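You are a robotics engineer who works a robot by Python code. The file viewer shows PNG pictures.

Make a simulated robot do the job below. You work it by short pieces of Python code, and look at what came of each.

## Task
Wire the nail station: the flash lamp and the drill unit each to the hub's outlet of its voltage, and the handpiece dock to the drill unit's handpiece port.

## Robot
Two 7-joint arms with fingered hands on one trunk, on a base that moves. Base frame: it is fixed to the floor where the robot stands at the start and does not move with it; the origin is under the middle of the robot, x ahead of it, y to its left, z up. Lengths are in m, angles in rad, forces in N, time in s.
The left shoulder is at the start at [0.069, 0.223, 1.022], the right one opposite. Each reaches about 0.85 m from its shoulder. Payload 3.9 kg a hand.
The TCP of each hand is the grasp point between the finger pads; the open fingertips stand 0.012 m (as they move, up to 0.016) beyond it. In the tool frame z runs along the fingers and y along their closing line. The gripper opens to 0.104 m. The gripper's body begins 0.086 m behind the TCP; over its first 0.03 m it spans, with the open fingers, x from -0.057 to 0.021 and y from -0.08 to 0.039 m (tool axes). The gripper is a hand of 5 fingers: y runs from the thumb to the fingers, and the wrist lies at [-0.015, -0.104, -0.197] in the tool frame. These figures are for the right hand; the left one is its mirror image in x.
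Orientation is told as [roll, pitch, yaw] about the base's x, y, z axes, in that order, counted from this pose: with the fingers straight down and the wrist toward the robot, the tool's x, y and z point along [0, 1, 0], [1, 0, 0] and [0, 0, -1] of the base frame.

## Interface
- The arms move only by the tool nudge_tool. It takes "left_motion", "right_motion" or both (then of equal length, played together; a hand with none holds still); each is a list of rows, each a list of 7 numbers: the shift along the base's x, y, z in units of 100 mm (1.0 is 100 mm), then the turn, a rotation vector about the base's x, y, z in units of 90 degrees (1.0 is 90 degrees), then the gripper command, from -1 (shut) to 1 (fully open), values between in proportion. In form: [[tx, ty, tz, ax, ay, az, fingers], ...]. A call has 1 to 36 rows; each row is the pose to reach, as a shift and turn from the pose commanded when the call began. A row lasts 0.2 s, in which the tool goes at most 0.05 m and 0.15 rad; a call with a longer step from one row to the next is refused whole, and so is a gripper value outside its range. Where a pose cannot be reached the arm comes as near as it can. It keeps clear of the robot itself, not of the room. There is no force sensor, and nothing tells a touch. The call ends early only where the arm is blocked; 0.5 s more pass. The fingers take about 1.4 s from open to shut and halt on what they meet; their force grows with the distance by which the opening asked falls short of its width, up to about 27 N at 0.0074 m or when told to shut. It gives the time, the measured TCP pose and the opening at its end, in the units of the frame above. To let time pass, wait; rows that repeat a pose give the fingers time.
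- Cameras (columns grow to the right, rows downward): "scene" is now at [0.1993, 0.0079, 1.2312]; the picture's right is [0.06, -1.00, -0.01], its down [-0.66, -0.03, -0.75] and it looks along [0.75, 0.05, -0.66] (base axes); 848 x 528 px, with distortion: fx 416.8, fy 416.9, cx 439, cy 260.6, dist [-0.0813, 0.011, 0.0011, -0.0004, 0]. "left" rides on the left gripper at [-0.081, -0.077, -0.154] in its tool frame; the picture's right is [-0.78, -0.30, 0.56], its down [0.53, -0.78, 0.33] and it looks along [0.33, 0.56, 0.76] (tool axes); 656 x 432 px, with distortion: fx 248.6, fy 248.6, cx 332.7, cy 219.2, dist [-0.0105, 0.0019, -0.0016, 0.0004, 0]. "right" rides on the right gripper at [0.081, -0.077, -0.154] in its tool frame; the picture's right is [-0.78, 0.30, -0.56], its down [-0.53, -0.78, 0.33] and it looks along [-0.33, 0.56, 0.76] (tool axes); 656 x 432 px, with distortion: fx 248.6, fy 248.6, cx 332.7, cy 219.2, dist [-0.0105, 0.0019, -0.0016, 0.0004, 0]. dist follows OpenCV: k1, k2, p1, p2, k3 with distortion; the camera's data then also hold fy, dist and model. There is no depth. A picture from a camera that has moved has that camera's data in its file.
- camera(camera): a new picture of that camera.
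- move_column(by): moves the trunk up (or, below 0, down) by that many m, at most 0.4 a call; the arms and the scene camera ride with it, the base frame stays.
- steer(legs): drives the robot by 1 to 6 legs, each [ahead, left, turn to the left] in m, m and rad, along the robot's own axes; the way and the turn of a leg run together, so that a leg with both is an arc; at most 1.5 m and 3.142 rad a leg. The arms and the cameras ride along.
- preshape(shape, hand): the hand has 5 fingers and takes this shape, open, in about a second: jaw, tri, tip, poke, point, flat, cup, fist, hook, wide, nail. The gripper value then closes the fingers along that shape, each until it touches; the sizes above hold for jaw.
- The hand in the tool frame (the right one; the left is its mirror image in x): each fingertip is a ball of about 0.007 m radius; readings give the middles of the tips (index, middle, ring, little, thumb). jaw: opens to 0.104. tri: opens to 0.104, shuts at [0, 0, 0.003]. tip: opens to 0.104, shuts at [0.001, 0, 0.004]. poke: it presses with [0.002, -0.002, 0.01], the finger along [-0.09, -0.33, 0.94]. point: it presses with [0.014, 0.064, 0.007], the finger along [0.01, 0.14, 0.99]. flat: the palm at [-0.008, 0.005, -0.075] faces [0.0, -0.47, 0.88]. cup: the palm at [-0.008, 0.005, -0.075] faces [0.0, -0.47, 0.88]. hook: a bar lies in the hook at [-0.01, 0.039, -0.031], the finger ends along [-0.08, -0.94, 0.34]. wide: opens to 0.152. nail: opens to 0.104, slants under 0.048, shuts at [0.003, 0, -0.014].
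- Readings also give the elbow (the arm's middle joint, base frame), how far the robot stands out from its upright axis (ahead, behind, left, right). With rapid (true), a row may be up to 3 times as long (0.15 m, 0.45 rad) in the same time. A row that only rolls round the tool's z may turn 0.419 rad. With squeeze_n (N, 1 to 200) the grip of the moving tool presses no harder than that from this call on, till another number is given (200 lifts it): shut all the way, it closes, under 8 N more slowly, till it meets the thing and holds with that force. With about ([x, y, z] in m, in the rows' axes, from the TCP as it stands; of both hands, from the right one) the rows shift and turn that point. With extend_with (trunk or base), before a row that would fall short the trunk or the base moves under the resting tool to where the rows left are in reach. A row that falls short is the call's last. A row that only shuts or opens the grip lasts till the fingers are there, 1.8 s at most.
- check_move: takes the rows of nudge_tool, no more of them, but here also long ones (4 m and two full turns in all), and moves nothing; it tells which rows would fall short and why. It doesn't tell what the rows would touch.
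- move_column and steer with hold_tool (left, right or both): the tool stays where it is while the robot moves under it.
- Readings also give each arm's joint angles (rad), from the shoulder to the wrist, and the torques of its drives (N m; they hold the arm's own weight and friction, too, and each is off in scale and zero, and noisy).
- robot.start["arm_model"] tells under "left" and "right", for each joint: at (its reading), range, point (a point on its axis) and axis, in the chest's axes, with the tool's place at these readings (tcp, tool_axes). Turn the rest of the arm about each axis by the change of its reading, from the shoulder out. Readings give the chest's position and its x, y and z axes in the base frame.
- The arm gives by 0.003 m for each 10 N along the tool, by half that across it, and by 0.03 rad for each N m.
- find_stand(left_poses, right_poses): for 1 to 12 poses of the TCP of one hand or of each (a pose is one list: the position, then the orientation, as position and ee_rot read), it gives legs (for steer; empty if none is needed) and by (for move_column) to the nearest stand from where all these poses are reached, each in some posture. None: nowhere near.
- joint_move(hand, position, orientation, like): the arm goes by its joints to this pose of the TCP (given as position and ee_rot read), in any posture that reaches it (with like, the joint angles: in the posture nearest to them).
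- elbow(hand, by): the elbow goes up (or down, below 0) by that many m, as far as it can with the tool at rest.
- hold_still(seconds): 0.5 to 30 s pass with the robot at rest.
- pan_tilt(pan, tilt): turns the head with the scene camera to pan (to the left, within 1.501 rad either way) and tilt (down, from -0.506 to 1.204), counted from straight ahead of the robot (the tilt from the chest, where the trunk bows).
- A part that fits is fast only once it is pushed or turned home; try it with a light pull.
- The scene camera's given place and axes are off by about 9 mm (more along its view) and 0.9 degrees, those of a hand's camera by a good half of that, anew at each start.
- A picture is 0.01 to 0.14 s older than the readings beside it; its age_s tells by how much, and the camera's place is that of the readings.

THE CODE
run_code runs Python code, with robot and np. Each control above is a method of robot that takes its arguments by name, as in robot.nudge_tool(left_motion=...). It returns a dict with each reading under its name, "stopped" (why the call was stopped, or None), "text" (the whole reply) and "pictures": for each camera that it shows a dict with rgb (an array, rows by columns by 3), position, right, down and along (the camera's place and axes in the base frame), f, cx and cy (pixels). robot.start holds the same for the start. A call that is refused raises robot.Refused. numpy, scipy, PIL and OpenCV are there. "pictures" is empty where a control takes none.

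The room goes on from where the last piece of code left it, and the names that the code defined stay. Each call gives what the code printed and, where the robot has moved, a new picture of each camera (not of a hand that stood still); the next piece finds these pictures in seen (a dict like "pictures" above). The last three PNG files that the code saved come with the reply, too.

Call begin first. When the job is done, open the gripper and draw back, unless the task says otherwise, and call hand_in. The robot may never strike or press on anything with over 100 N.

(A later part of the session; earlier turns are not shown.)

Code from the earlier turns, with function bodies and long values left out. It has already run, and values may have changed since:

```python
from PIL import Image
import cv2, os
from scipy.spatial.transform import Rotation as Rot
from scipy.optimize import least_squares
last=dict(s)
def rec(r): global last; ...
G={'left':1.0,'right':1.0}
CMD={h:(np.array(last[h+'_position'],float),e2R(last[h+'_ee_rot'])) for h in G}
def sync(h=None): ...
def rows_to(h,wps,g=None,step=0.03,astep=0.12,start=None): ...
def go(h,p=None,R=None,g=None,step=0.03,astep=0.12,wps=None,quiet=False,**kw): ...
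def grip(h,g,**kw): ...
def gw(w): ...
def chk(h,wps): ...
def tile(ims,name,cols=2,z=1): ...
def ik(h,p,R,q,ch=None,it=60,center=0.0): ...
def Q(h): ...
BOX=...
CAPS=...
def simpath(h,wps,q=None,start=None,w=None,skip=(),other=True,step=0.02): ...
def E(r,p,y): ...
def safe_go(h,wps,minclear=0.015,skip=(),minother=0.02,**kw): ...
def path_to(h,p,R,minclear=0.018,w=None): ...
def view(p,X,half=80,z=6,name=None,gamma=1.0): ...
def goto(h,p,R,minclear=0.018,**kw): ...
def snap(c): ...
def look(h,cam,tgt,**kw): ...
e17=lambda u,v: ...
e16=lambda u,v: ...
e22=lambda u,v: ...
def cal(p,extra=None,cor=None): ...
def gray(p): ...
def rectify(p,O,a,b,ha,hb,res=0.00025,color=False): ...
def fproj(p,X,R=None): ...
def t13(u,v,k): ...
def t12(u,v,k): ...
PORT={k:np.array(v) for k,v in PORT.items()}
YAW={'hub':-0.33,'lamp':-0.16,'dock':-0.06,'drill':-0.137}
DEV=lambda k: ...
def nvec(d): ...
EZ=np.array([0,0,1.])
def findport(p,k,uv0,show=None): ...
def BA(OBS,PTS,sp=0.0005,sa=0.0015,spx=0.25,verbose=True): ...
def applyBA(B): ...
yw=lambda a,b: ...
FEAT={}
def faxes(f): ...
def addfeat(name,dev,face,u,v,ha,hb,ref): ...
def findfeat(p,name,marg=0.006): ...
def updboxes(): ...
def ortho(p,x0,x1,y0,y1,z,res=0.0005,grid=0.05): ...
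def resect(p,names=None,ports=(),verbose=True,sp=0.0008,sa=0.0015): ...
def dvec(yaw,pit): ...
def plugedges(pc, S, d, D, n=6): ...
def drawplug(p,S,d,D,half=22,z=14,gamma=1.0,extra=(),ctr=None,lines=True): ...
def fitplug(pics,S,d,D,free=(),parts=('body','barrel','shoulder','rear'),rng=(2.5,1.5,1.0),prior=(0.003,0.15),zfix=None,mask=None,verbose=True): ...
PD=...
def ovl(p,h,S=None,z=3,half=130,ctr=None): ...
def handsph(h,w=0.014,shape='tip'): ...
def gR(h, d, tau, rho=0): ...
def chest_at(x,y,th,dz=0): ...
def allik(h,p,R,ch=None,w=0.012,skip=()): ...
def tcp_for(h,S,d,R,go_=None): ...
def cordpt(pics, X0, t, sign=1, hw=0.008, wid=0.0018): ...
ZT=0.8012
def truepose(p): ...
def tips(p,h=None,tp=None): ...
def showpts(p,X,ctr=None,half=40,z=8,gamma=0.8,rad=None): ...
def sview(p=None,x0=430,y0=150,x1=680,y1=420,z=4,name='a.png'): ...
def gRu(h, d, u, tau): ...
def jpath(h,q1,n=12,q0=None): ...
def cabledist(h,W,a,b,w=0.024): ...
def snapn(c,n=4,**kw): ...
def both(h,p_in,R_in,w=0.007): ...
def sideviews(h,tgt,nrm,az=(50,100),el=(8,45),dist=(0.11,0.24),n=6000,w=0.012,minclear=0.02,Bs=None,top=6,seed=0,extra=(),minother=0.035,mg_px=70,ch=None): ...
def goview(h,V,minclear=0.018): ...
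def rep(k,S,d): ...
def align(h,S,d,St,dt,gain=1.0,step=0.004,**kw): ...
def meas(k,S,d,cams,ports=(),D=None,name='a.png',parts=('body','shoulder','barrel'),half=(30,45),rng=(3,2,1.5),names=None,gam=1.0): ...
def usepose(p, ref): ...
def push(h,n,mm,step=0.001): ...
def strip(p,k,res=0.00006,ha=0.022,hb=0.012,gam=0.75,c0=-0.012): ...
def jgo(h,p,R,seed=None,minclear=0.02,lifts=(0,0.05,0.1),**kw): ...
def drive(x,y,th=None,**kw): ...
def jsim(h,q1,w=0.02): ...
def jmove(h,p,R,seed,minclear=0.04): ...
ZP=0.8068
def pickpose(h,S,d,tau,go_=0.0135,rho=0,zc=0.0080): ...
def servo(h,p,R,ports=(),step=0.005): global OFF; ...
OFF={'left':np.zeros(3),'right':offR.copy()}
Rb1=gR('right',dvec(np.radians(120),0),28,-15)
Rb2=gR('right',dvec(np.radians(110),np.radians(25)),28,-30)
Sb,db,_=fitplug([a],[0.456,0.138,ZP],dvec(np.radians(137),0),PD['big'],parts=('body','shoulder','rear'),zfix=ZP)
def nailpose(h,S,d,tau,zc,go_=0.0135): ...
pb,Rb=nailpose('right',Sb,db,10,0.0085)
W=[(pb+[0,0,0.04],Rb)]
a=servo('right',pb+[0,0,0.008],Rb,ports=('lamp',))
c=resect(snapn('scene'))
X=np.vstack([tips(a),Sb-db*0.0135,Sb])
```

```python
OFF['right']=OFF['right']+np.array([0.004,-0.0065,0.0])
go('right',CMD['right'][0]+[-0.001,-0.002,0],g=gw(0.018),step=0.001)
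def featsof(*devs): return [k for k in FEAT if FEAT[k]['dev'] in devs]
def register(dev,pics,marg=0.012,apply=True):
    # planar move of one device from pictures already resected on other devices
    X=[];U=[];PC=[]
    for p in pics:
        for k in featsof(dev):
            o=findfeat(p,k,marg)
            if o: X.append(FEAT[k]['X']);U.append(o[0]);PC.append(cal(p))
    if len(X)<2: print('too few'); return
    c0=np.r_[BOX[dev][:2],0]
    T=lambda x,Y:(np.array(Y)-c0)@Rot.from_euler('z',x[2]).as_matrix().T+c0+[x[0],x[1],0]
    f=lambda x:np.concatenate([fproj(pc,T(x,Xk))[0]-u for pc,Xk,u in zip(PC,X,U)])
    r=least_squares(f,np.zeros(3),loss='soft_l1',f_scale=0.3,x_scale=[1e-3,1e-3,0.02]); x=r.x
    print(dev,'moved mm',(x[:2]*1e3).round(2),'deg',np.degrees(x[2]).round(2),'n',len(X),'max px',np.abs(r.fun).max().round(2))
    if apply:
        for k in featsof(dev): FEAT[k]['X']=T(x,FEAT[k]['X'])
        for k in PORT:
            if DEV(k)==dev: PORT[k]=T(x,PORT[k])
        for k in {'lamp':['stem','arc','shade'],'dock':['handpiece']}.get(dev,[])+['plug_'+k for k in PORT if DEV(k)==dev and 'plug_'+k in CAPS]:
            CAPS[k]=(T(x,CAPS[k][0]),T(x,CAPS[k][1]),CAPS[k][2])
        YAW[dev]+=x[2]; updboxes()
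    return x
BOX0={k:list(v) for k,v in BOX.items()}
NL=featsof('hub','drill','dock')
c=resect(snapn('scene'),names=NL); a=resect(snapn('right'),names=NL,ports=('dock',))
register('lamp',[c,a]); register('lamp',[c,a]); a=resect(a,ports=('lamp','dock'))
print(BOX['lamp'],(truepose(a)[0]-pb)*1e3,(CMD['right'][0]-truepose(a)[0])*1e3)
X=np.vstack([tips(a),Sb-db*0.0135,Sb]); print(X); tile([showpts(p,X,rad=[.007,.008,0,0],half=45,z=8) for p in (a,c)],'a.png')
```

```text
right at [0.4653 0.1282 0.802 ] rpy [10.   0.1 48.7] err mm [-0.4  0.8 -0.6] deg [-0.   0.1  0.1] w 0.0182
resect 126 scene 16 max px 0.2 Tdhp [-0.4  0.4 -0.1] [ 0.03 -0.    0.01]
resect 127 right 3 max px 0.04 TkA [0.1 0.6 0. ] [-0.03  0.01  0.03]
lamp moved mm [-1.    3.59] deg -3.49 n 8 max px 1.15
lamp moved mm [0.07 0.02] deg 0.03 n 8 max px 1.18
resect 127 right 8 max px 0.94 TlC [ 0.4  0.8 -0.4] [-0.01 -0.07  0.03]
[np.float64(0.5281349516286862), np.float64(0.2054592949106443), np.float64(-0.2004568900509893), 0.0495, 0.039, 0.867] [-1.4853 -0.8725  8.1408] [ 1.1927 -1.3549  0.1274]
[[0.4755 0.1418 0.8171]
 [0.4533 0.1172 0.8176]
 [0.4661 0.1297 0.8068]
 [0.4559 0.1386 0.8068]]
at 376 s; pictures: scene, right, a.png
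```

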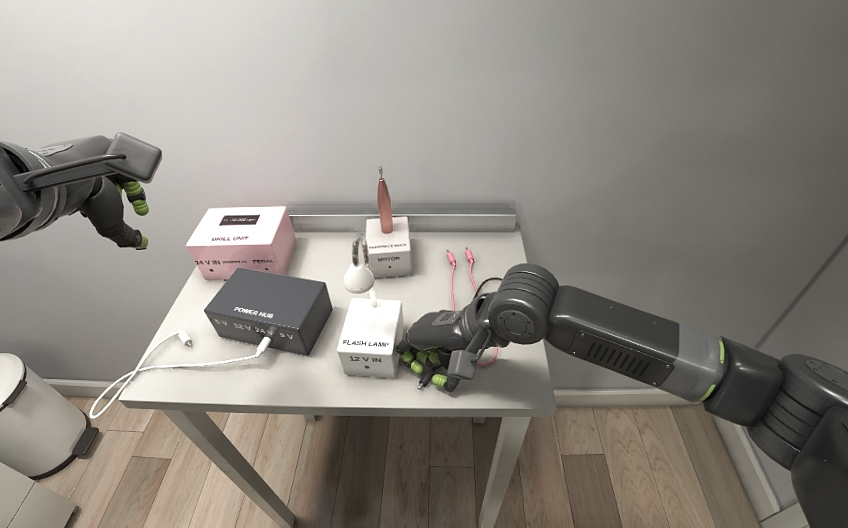

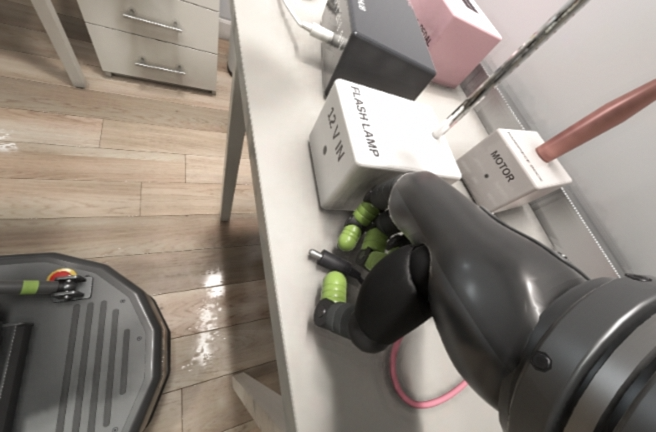

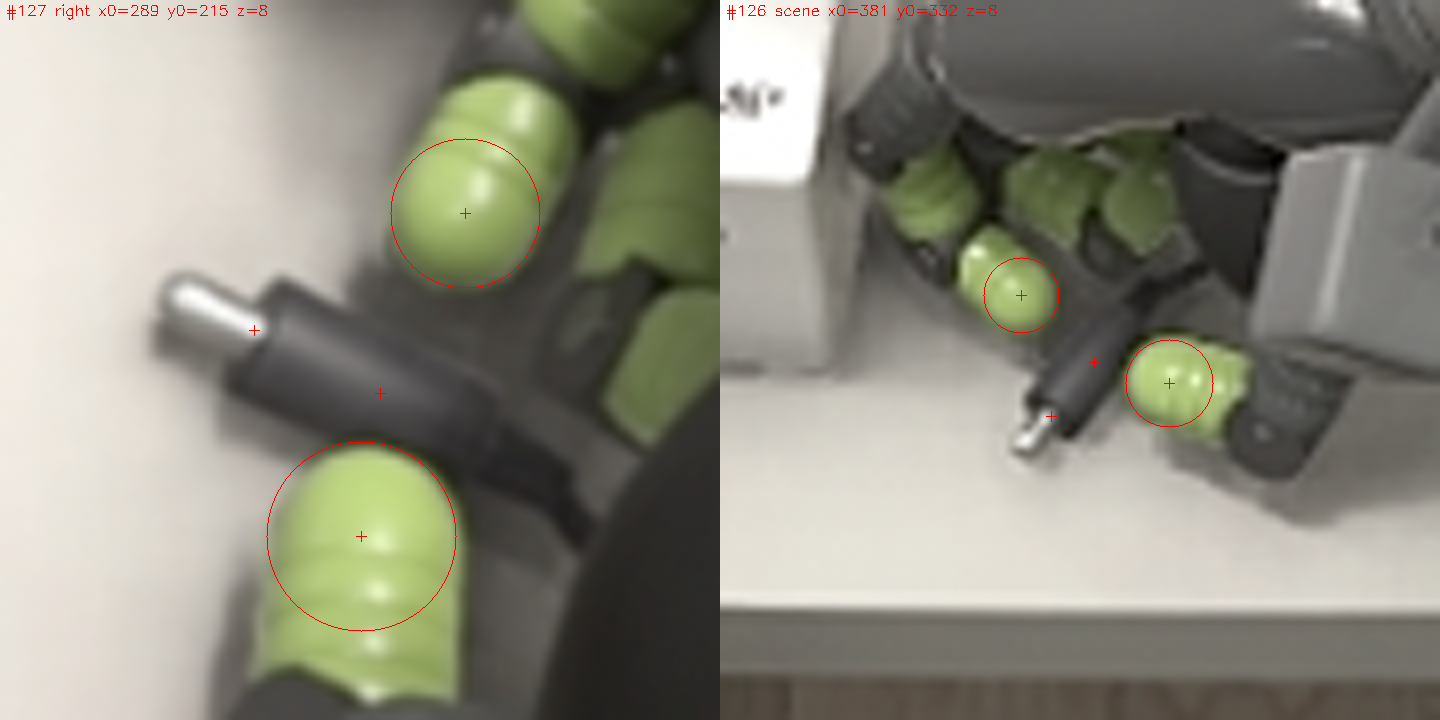

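```python
OFF['right']=CMD['right'][0]-truepose(a)[0]
go('right',CMD['right'][0]+[0.001,0.0,-0.004],step=0.002,quiet=True)
for k in range(4):
    push('right',-EZ,2.0); a=resect(snap('right'),names=NL,ports=('dock',),verbose=False); print('   true z - cmd',((truepose(a)[0]-CMD['right'][0])*1e3).round(1),'tips z',(tips(a)[:,2]-ZT)*1e3)
c=resect(snapn('scene'),names=NL)
X=np.vstack([tips(a),Sb-db*0.0135,Sb]); tile([showpts(p,X,rad=[.007,.008,0,0],half=45,z=8) for p in (a,c)],'a.png')
```

```text
right at [0.4671 0.1288 0.7966] rpy [10.   0.1 48.7] err mm [0.4 1.4 0. ] deg [-0.   0.1  0.1] w 0.0179
dtau [-0.03  0.18 -0.43  0.15  0.   -0.12 -0.07] F~ [-0.8 -0.6  0.1] [[0.0028, 0.0162, -0.0125], [0.0034, -0.0161, -0.0148]]
   true z - cmd [-0.8  1.   0.1] tips z [ 8.2366 10.6445]
right at [0.4675 0.129  0.7939] rpy [10.   0.1 48.7] err mm [ 0.8  1.6 -0.7] deg [-0.   0.1  0.1] w 0.0177
dtau [ 0.27 -0.29  0.2  -0.2   0.15  0.03 -0.03] F~ [ 0.7  0.6 -0.1] [[0.0028, 0.0162, -0.0125], [0.0034, -0.0161, -0.0148]]
   true z - cmd [-0.4  0.8 -0.3] tips z [5.9061 8.3272]
right at [0.4672 0.1285 0.7929] rpy [10.  -0.1 48.7] err mm [0.5 1.1 0.3] deg [ 0.1 -0.   0.1] w 0.018
dtau [-1.09  0.19 -0.74 -0.25 -0.18 -0.3  -0.02] F~ [-0.2  0.1 -2.1] [[0.0028, 0.0162, -0.0125], [0.0034, -0.0161, -0.0148]]
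   true z - cmd [-0.   1.3  0.3] tips z [4.4414 6.8098]
right at [0.4674 0.1284 0.7926] rpy [10.  -0.1 48.7] err mm [0.7 1.  2. ] deg [ 0.1 -0.   0.1] w 0.0182
dtau [-0.77  1.37 -0.57 -1.05 -0.1  -0.13 -0.08] F~ [ 0.7 -1.6 -2.3] [[0.0024, 0.0155, -0.014], [0.0034, -0.0161, -0.0148]]
   true z - cmd [0.3 1.3 2. ] tips z [5.6123 6.5539]
resect 132 scene 15 max px 0.19 TkC [-0.5  0.3 -0. ] [0.02 0.   0.02]
at 379 s; pictures: scene, right, a.png
```

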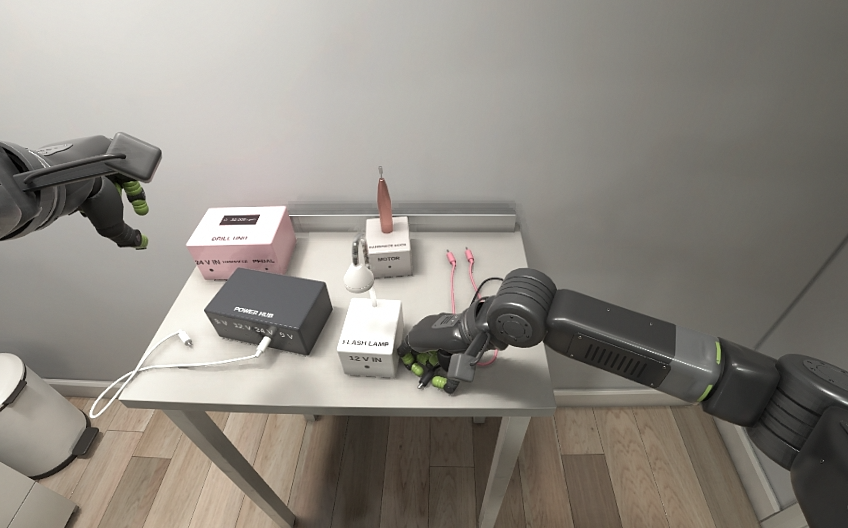

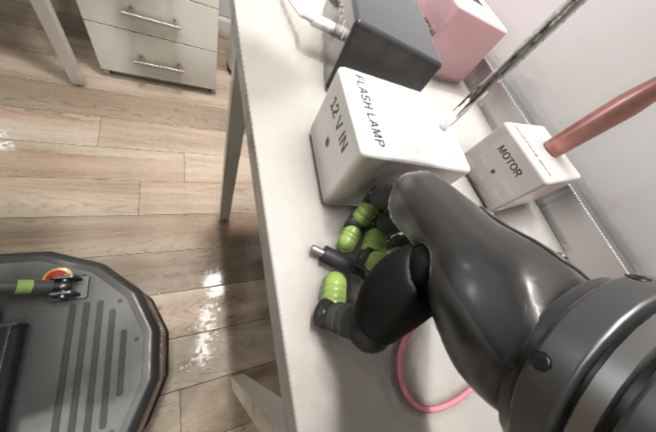

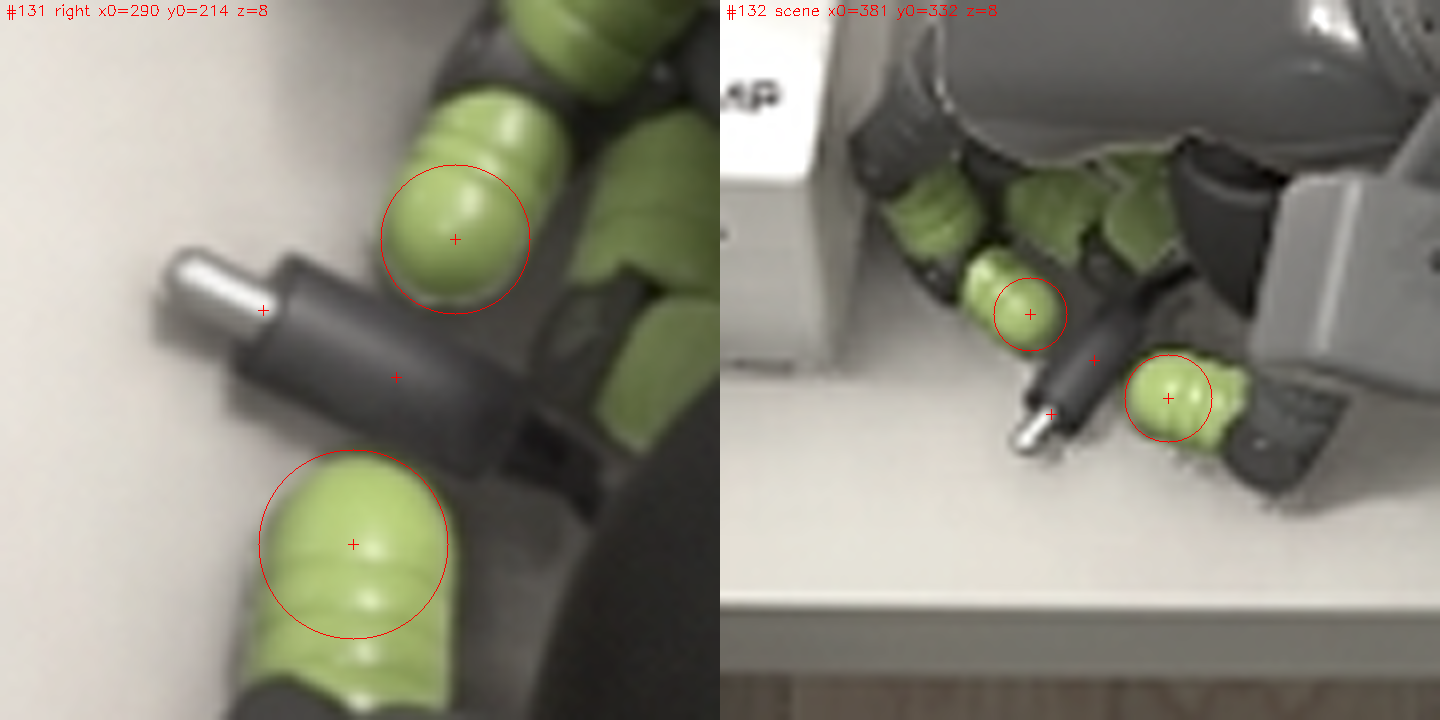

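```python
go('right',CMD['right'][0]+[0,0,0.001],quiet=True)
grip('right',-1,squeeze_n=5); print(np.array(last['right_fingertips'])[[0,4]])
a0=snapn('right'); c0=snapn('scene')
go('right',CMD['right'][0]+[0,-0.002,0.016],step=0.004); rec(robot.hold_still(seconds=2)); print(np.array(last['right_fingertips'])[[0,4]],last['right_grip_width'])
a=snapn('right'); c=snapn('scene')
tile([showpts(p,tips(a_),half=36,z=9) for p,a_ in ((a0,a0),(c0,a0),(a,a),(c,a))],'a.png')
```

```text
right at [0.4675 0.1288 0.7931] rpy [10.  -0.3 48.6] err mm [0.8 1.4 1.5] deg [ 0.2 -0.2  0.1] w 0.0096
[[ 0.0028  0.0105 -0.0133]
 [ 0.0037 -0.0126 -0.0151]]
right at [0.4677 0.1252 0.8085] rpy [10.1  0.1 48.7] err mm [ 1.  -0.2  0.9] deg [0.  0.1 0.1] w 0.0076
[[ 0.0033  0.0112 -0.0136]
 [ 0.0023 -0.0126 -0.0154]] 0.0076
at 384 s; pictures: scene, right, a.png
```

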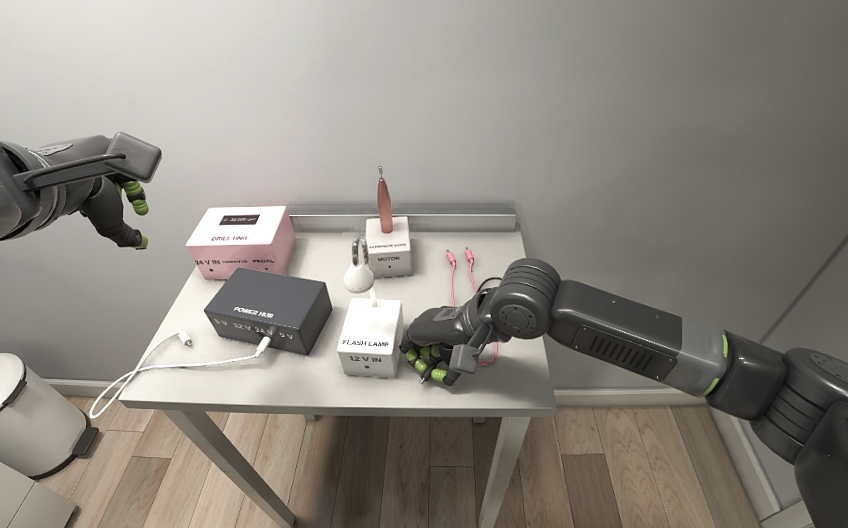

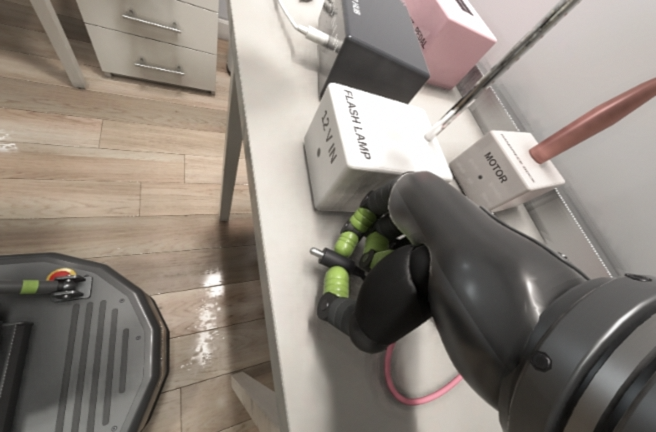

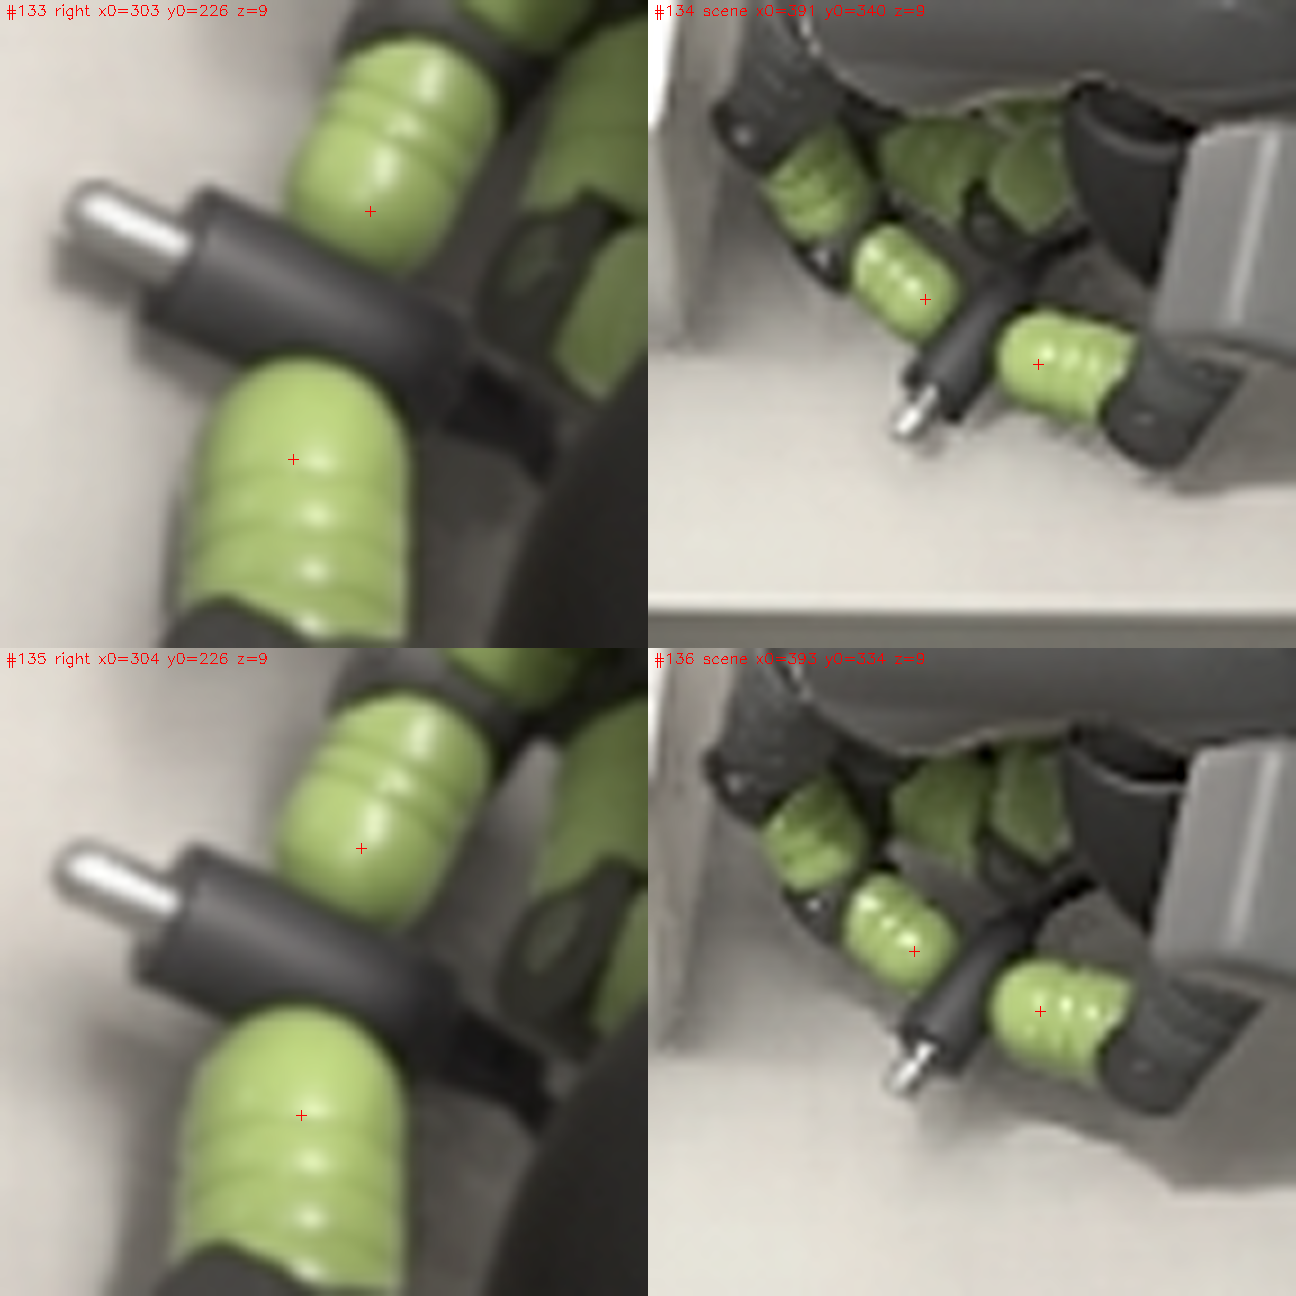

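```python
_hs_tip=handsph
def handsph(h,w=0.014,shape=None):
    shape=shape or last[h+'_shape']; S=_hs_tip('right',w)
    if shape=='nail':
        y=w/2+0.0074
        S[15]=[0.003,y,-0.0135,0.007]; S[14]=[0.005,y+0.015,-0.019,0.009]; S[13]=[0.008,y*0.6+0.036,-0.04,0.0105]; S[25]=[0.009,0.03+y*0.3,-0.06,0.0105]
        S[12]=[0.003,-y-0.001,-0.015,0.008]; S[11]=[0.003,-y-0.023,-0.016,0.0105]; S[26]=[0.003,-y*0.7-0.033,-0.032,0.0105]; S[10]=[0.003,-0.041-y*0.4,-0.05,0.014]; S[9]=[0.003,-0.041,-0.078,0.02]
    if h=='left': S[:,0]*=-1
    return S
def carry(h,W,wmin=0.004,skip=('table',),minclear=0.012,**kw):
    r=simpath(h,W,skip=skip,w=0.01); t=chk(h,rows_to(h,W,step=0.1,astep=0.4)[:36])
    if r['err']>0.004 or r['clear'][0]<minclear or r['other']<0.025 or not t.startswith('every row'): print('NOT MOVED',r,t[:200]); return False
    for w in W:
        rr=go(h,wps=[w],**{'step':0.008,'astep':0.04,**kw})
        if rr['stopped'] or last[h+'_grip_width']<wmin: print('GRIP?',last[h+'_grip_width']); return False
    return True
go('right',CMD['right'][0]+[0,-0.015,0.015],step=0.004)
Rb1=gR('right',dvec(np.radians(130),np.radians(10)),10,-10)
Rb2=gR('right',dvec(np.radians(120),np.radians(30)),10,-30)
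carry('right',[(np.array([0.46,0.10,0.89]),Rb1),(np.array([0.46,0.09,1.0]),Rb2)]); print(Q('right'))
c=sview(x0=330,x1=610,y0=200,y1=440,z=4); Image.fromarray(ovl(c,'right',z=5,half=90)).save('b.png')
```

```text
right at [0.4656 0.1101 0.8226] rpy [10.1  0.1 48.7] err mm [-1.1 -0.3  0. ] deg [0.  0.1 0.1] w 0.0076
right at [0.459  0.0993 0.8901] rpy [ 20.2 -10.2  38.4] err mm [-1.  -0.7  0.1] deg [ 0.2 -0.3  0.2] w 0.0079
right at [0.4588 0.0902 0.9998] rpy [ 43.7 -25.6  14.1] err mm [-1.2  0.2 -0.2] deg [-0.   0.   0.2] w 0.0085
[ 0.871  0.862 -0.874  2.176  1.052 -0.578  0.853]
at 391 s; pictures: scene, right, a.png, b.png
```

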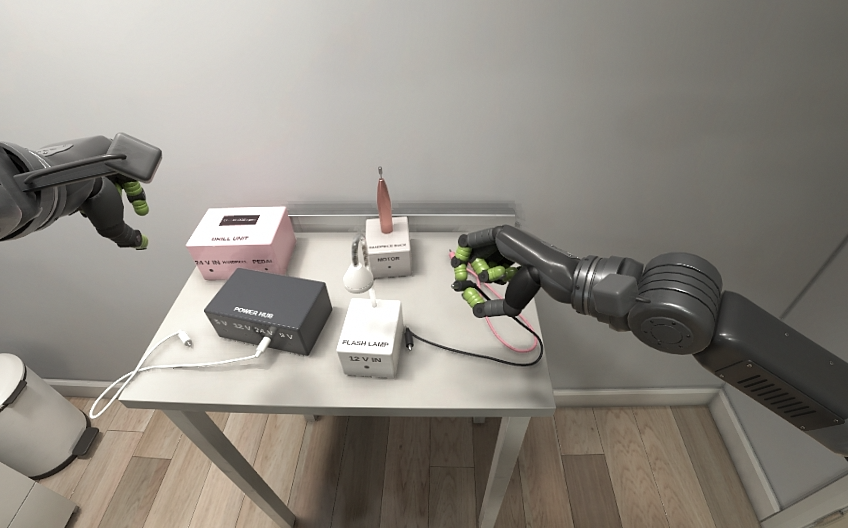

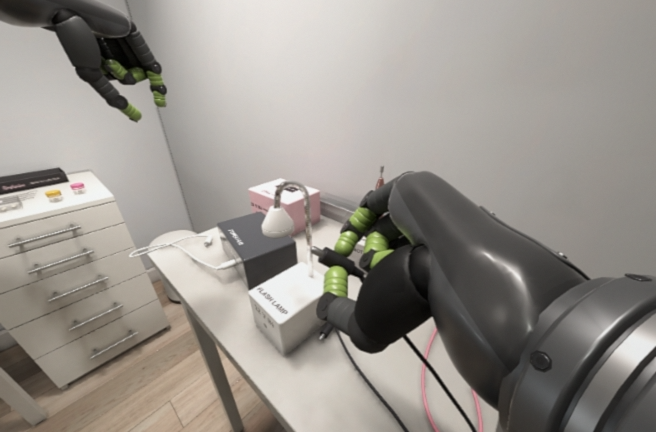

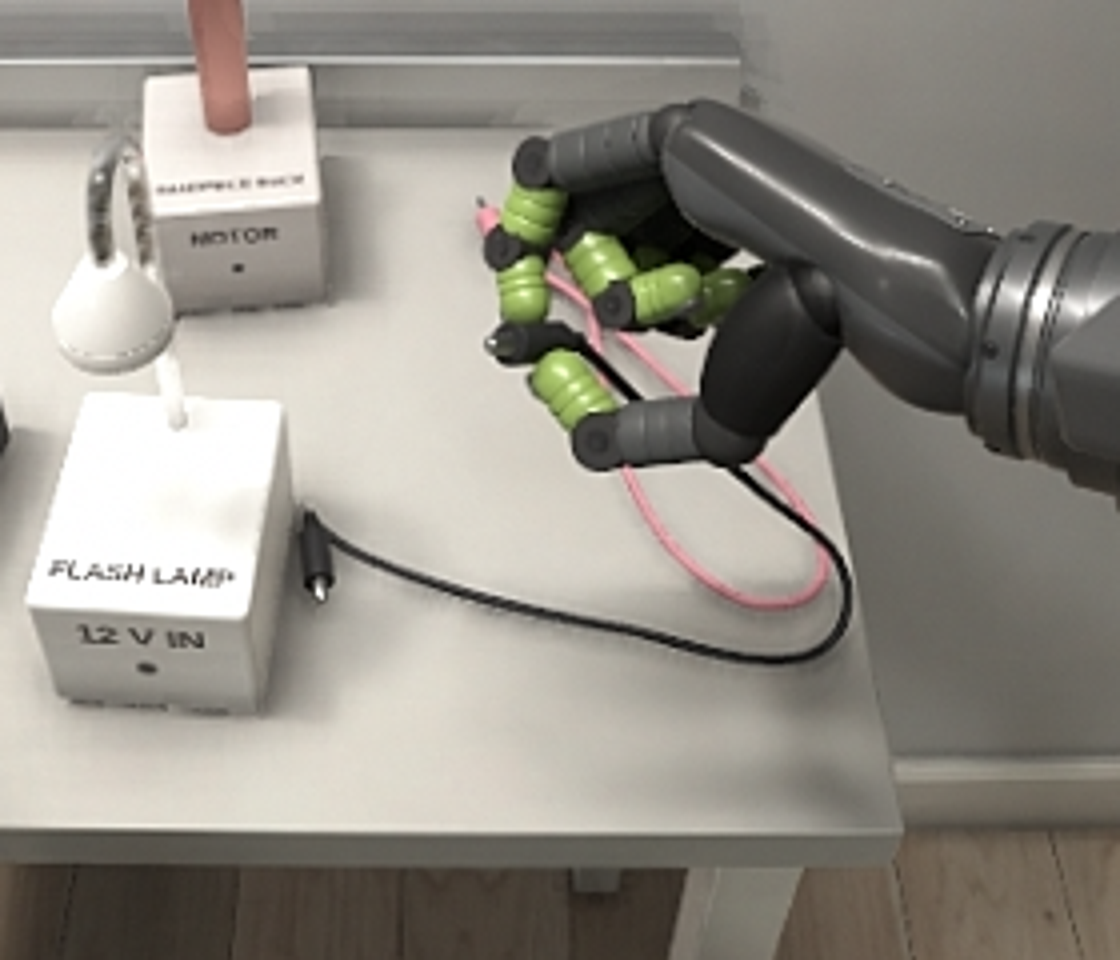

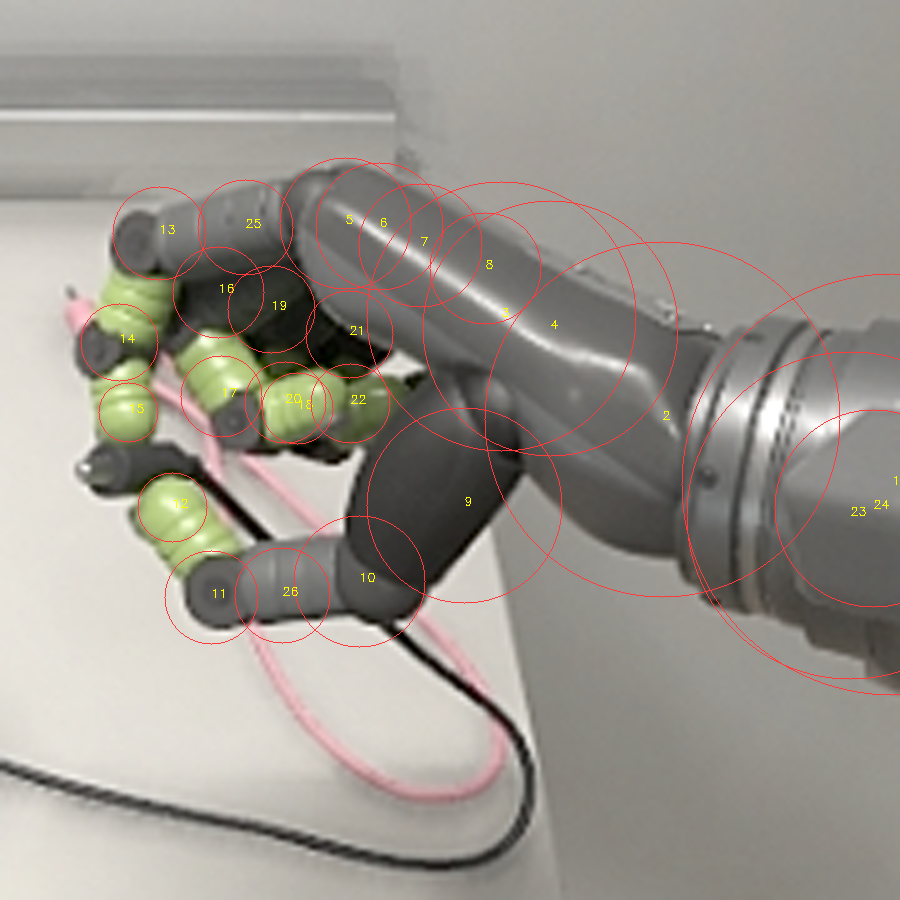

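```python
_hs2=handsph
def handsph(h,w=0.014,shape=None):
    shape=shape or last[h+'_shape']; S=_hs2(h,w,shape)
    if shape=='nail': S[13,2]=-0.0365; S[14,2]=-0.016
    return S
r=rec(robot.move_column(by=0.10)); sync(); print(last['right_grip_width'],CMD['right'][0],last['trunk travel left (down, up)'])
Rt=gRu('right',dvec(np.radians(90),np.radians(70)),dvec(np.radians(50),0),10)
W=[(np.array([0.48,0.08,1.22]),Rt),(np.array([0.48,0.08,1.37]),Rt)]
print(simpath('right',W)); carry('right',W); print(Q('right'))
rec(robot.pan_tilt(pan=0.0,tilt=0.6))
```

```text
0.0074 [0.4605 0.0886 1.0987] [-0.354, 0.038]
{'q': array([ 0.9608,  0.0943, -0.3849,  2.3103,  0.1752, -1.5088,  1.7062]), 'err': np.float64(0.0), 'clear': (0.1553, 'arc', 14, 0), 'other': 0.196}
right at [0.4788 0.0811 1.2219] rpy [ 85.  -13.1 -40.4] err mm [-1.2  1.1  1.9] deg [ 0.2 -0.  -0.4] w 0.0071
right at [0.4803 0.0823 1.3717] rpy [ 85.  -13.1 -40.4] err mm [0.3 2.3 1.7] deg [ 0.1 -0.1 -0.4] w 0.0072
[ 1.025  0.211 -0.464  2.318  0.211 -1.496  1.85 ]
at 407 s; pictures: scene, right, left
```

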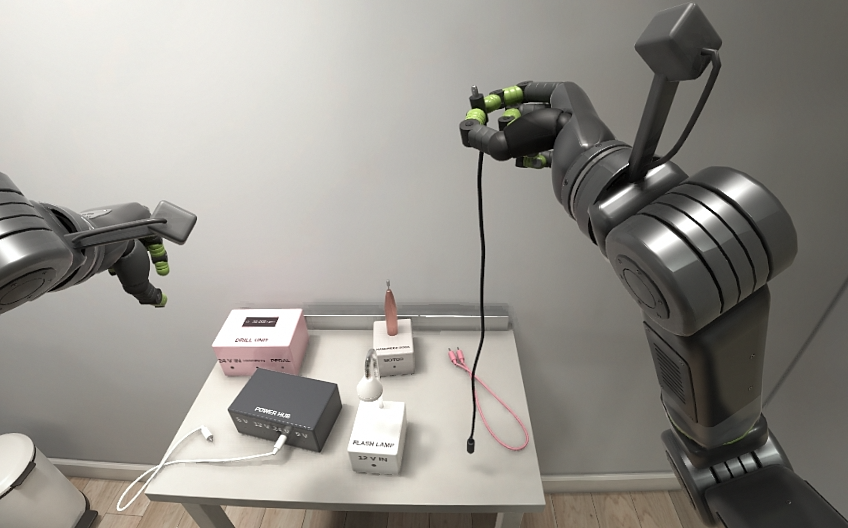

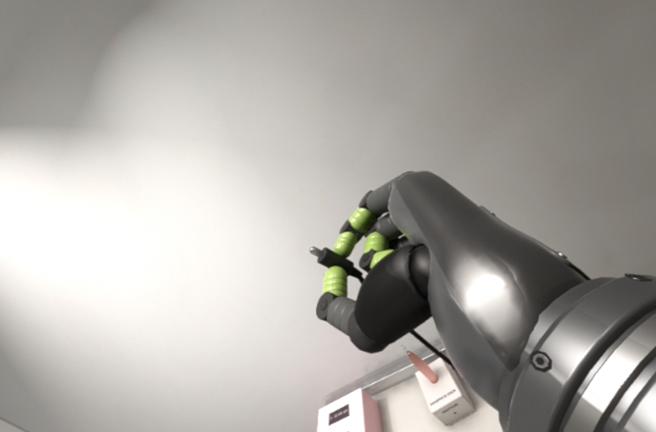

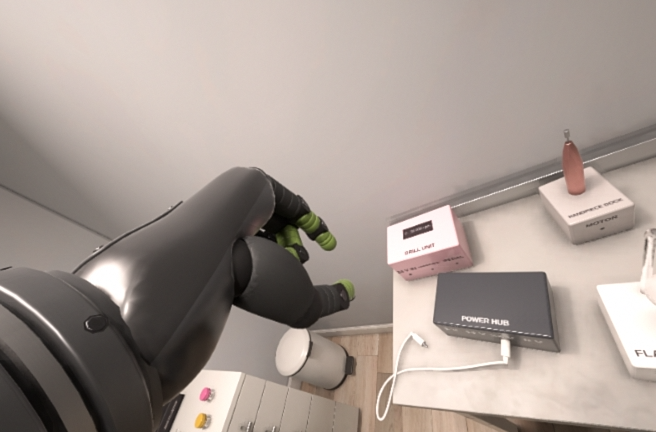

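```python
go('right',[0.48,0.08,1.405],step=0.008)
r=rec(robot.steer(legs=[[-0.125,0,0],[0,0.13,0]])); sync(); print(r['robot x, y, heading'],r['right_position'],r['right_grip_width'])
Rt=gRu('right',dvec(np.radians(90),np.radians(75)),dvec(np.radians(65),0),10)
ok=carry('right',[(np.array([0.42,0.36,1.415]),Rt),(np.array([0.475,0.44,1.415]),Rt)],step=0.006); print(Q('right'),Q('left'))
phi=60;u=dvec(np.radians(phi),0); Rg=gRu('left',[0,0,-1],u,32); p=np.array([0.475,0.44,0.905]); pre=p-u*0.06+[-0.03,0,0]
q,e=ik('left',pre,Rg,[0.7,0.45,-0.9,2.05,-0.35,-1.75,0.0]); W=jpath('left',q); W[-1]=(pre,Rg)
sp_=simpath('left',W); t=chk('left',W); print(q,sp_,cabledist('left',W,[0.475,0.44,0.87],[0.475,0.44,1.4]),t[:100]); print(np.array([w[0] for w in W[::2]]).round(2).tolist())
```

```text
right at [0.4804 0.0804 1.4072] rpy [ 84.9 -13.1 -40.4] err mm [0.4 0.4 2.2] deg [ 0.1  0.1 -0.4] w 0.0072
[-0.0793, 0.3226, -0.147] [0.3733, 0.2297, 1.4068] 0.0072
right at [0.4198 0.3622 1.415 ] rpy [ 86.3  -6.6 -24.9] err mm [-0.2  2.2  0. ] deg [-0.2 -0.1  0.1] w 0.0072
right at [0.4737 0.4427 1.4158] rpy [ 86.3  -6.6 -24.9] err mm [-1.3  2.7  0.8] deg [-0.2 -0.1  0.1] w 0.0072
[ 1.471 -0.016 -0.902  1.581  0.326 -1.035  2.227] [ 1.133  1.049 -0.572  2.334  0.773 -1.885  1.072]
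[ 0.5617  0.267  -1.0879  1.7795 -0.5246 -1.6976  0.1778] {'q': array([ 1.1157,  0.3498, -1.7509,  1.7796,  0.0314, -1.8421,  0.7471]), 'err': np.float64(0.0), 'clear': (0.0968, 'table', 15, 23), 'other': 0.091} -0.026 every row is in reach
left fingertips at the last pose, as now bent (base frame): [[0.433, 0.38, 0.9
[[0.41, 0.56, 1.18], [0.44, 0.54, 1.13], [0.46, 0.52, 1.07], [0.46, 0.49, 1.01], [0.45, 0.45, 0.96], [0.43, 0.41, 0.92]]
at 422 s; pictures: scene, right, left
```

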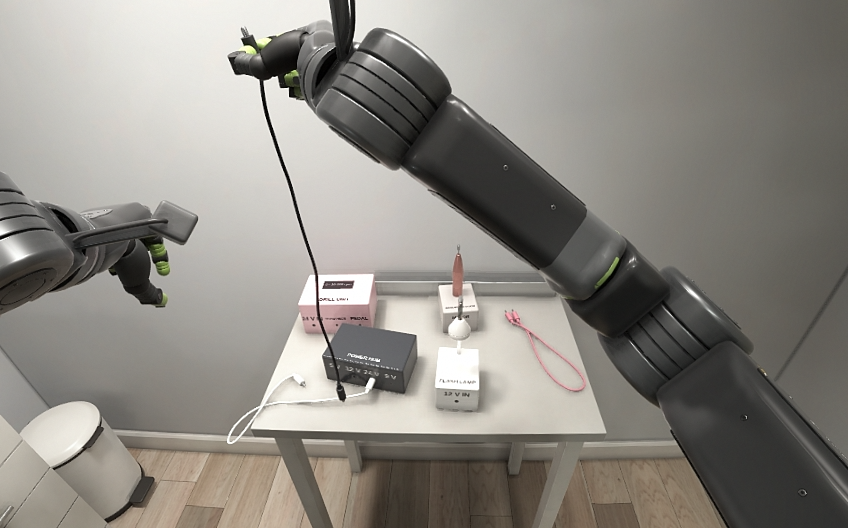

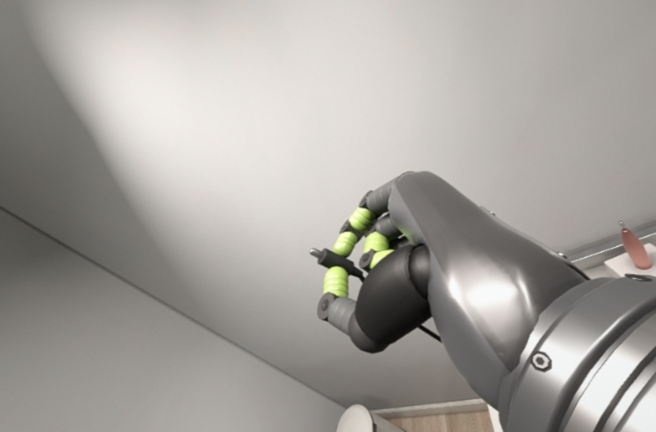

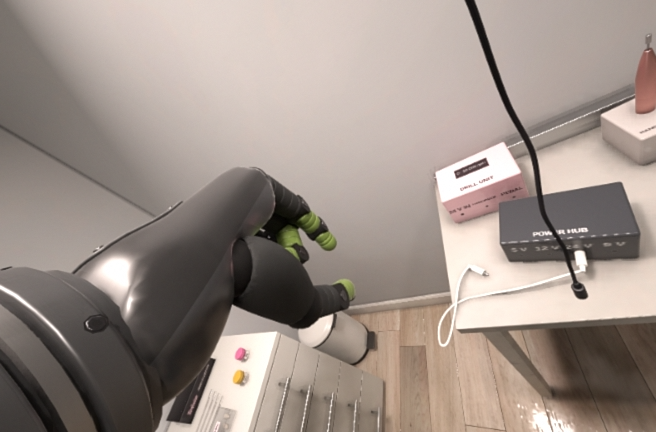

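```python
W2=[(w[0]+np.array([-0.085,0,0])*np.sin(np.pi*(i+1)/len(W)),w[1]) for i,w in enumerate(W)]
sp_=simpath('left',W2); t=chk('left',W2); cd=cabledist('left',W2,[0.475,0.44,0.87],[0.475,0.44,1.4]); print(sp_,cd,t[:100])
if t.startswith('every') and cd>0.005 and sp_['other']>0.04:
    go('left',wps=W2,step=0.02,astep=0.08,g=gw(0.03)); print(Q('left'))
    rec(robot.hold_still(seconds=8))
    a=resect(snapn('left')); c=resect(snapn('scene'))
    tile([cv2.resize(a['rgb'][220:320,280:380],None,fx=8,fy=8,interpolation=cv2.INTER_CUBIC),cv2.resize(c['rgb'][345:425,300:380],None,fx=10,fy=10,interpolation=cv2.INTER_CUBIC)],'a.png')
```

```text
{'q': array([ 1.2266,  0.3234, -1.8837,  1.7796,  0.1489, -1.8315,  0.8671]), 'err': np.float64(0.0), 'clear': (0.0968, 'table', 15, 23), 'other': 0.092} 0.03 every row is in reach
left fingertips at the last pose, as now bent (base frame): [[0.433, 0.38, 0.9
left at [0.4149 0.3884 0.9048] rpy [ 58.2  -0.1 -30.1] err mm [-0.1  0.4 -0.2] deg [ 0.1 -0.2 -0.1] w 0.0273
[ 1.009  0.367 -1.621  1.796 -0.086 -1.85   0.632]
resect 138 left 4 max px 0.08 Th9 [-0.  -0.3 -0.1] [ 0.02  0.04 -0.04]
resect 139 scene 10 max px 0.23 Th9 [0.3 0.  0. ] [-0.01  0.   -0.  ]
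at 438 s; pictures: scene, left, a.png
```

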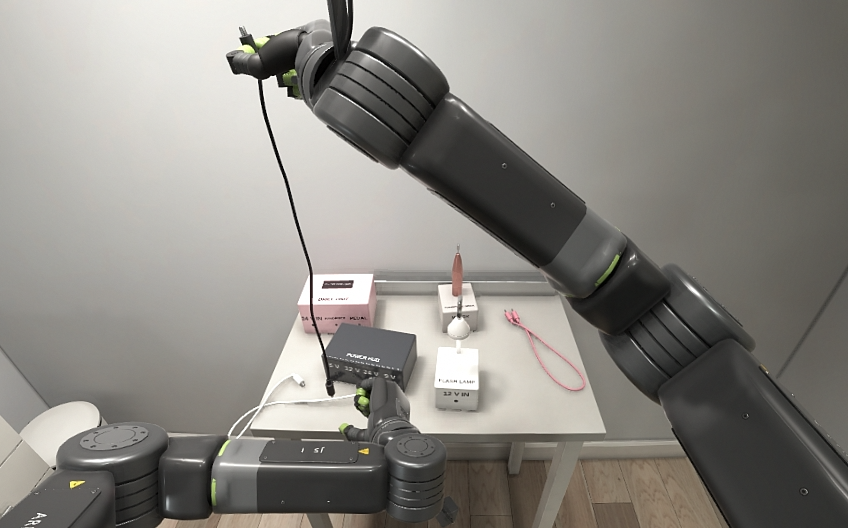

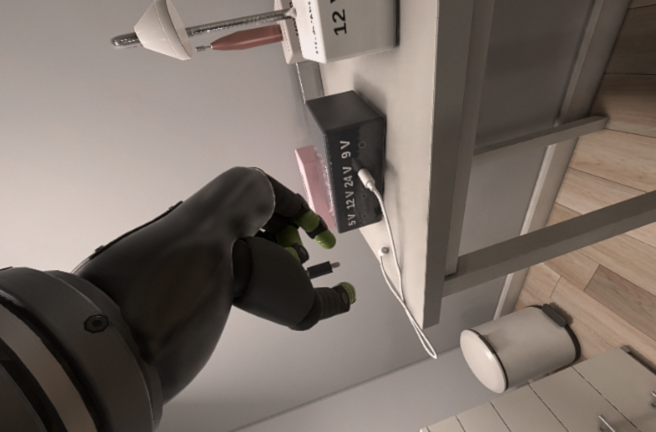

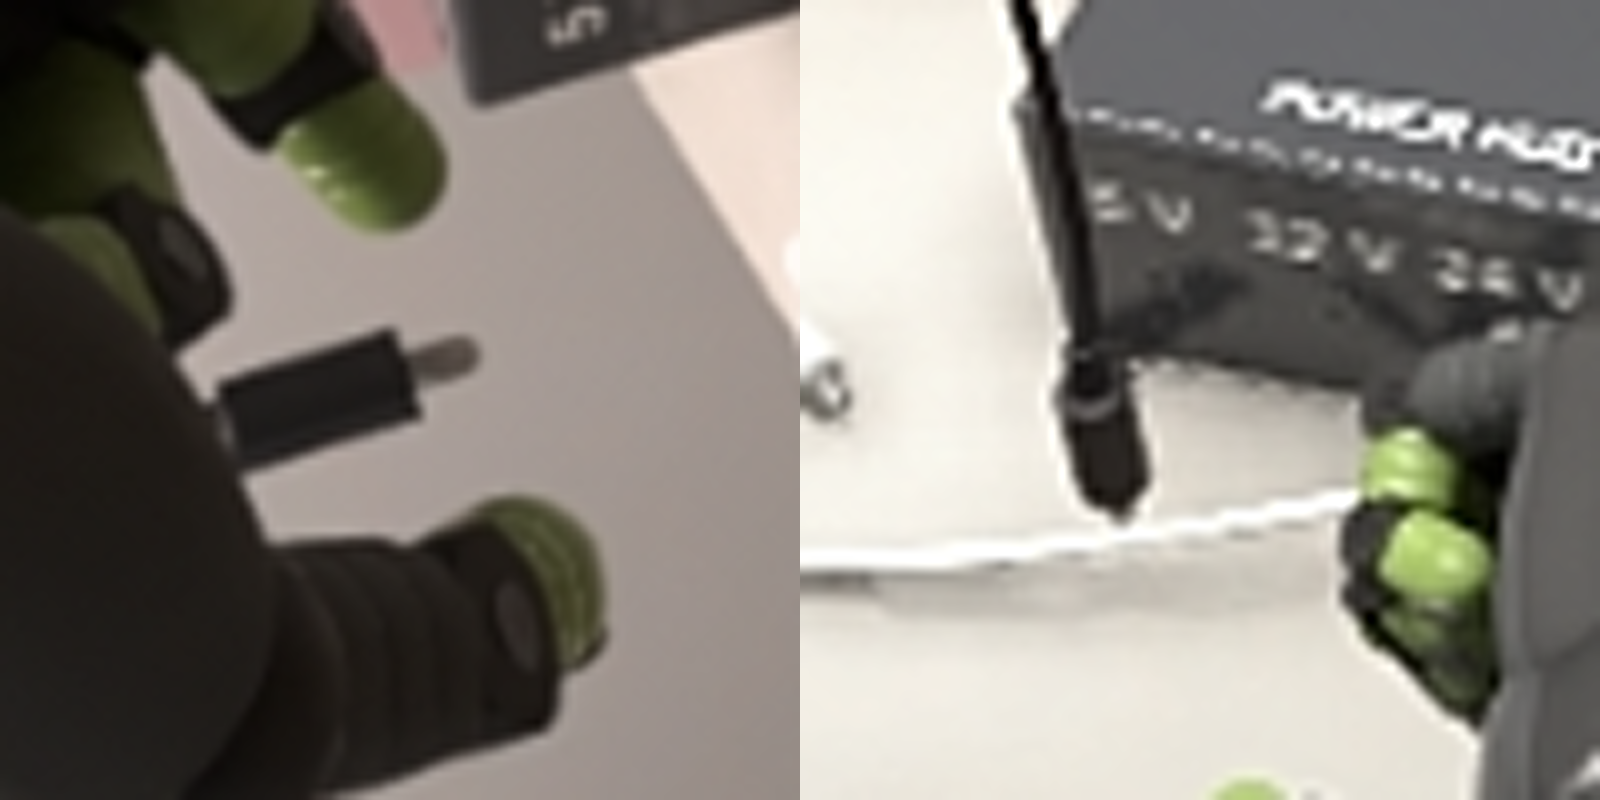

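```python
a=snapn('left'); c=snapn('scene')
from PIL import Image
Image.fromarray(a['rgb']).resize((1312,864),Image.LANCZOS).save('a.png'); Image.fromarray(c['rgb']).resize((1272,792),Image.LANCZOS).save('b.png')
```

```text
at 438 s; pictures: a.png, b.png
```

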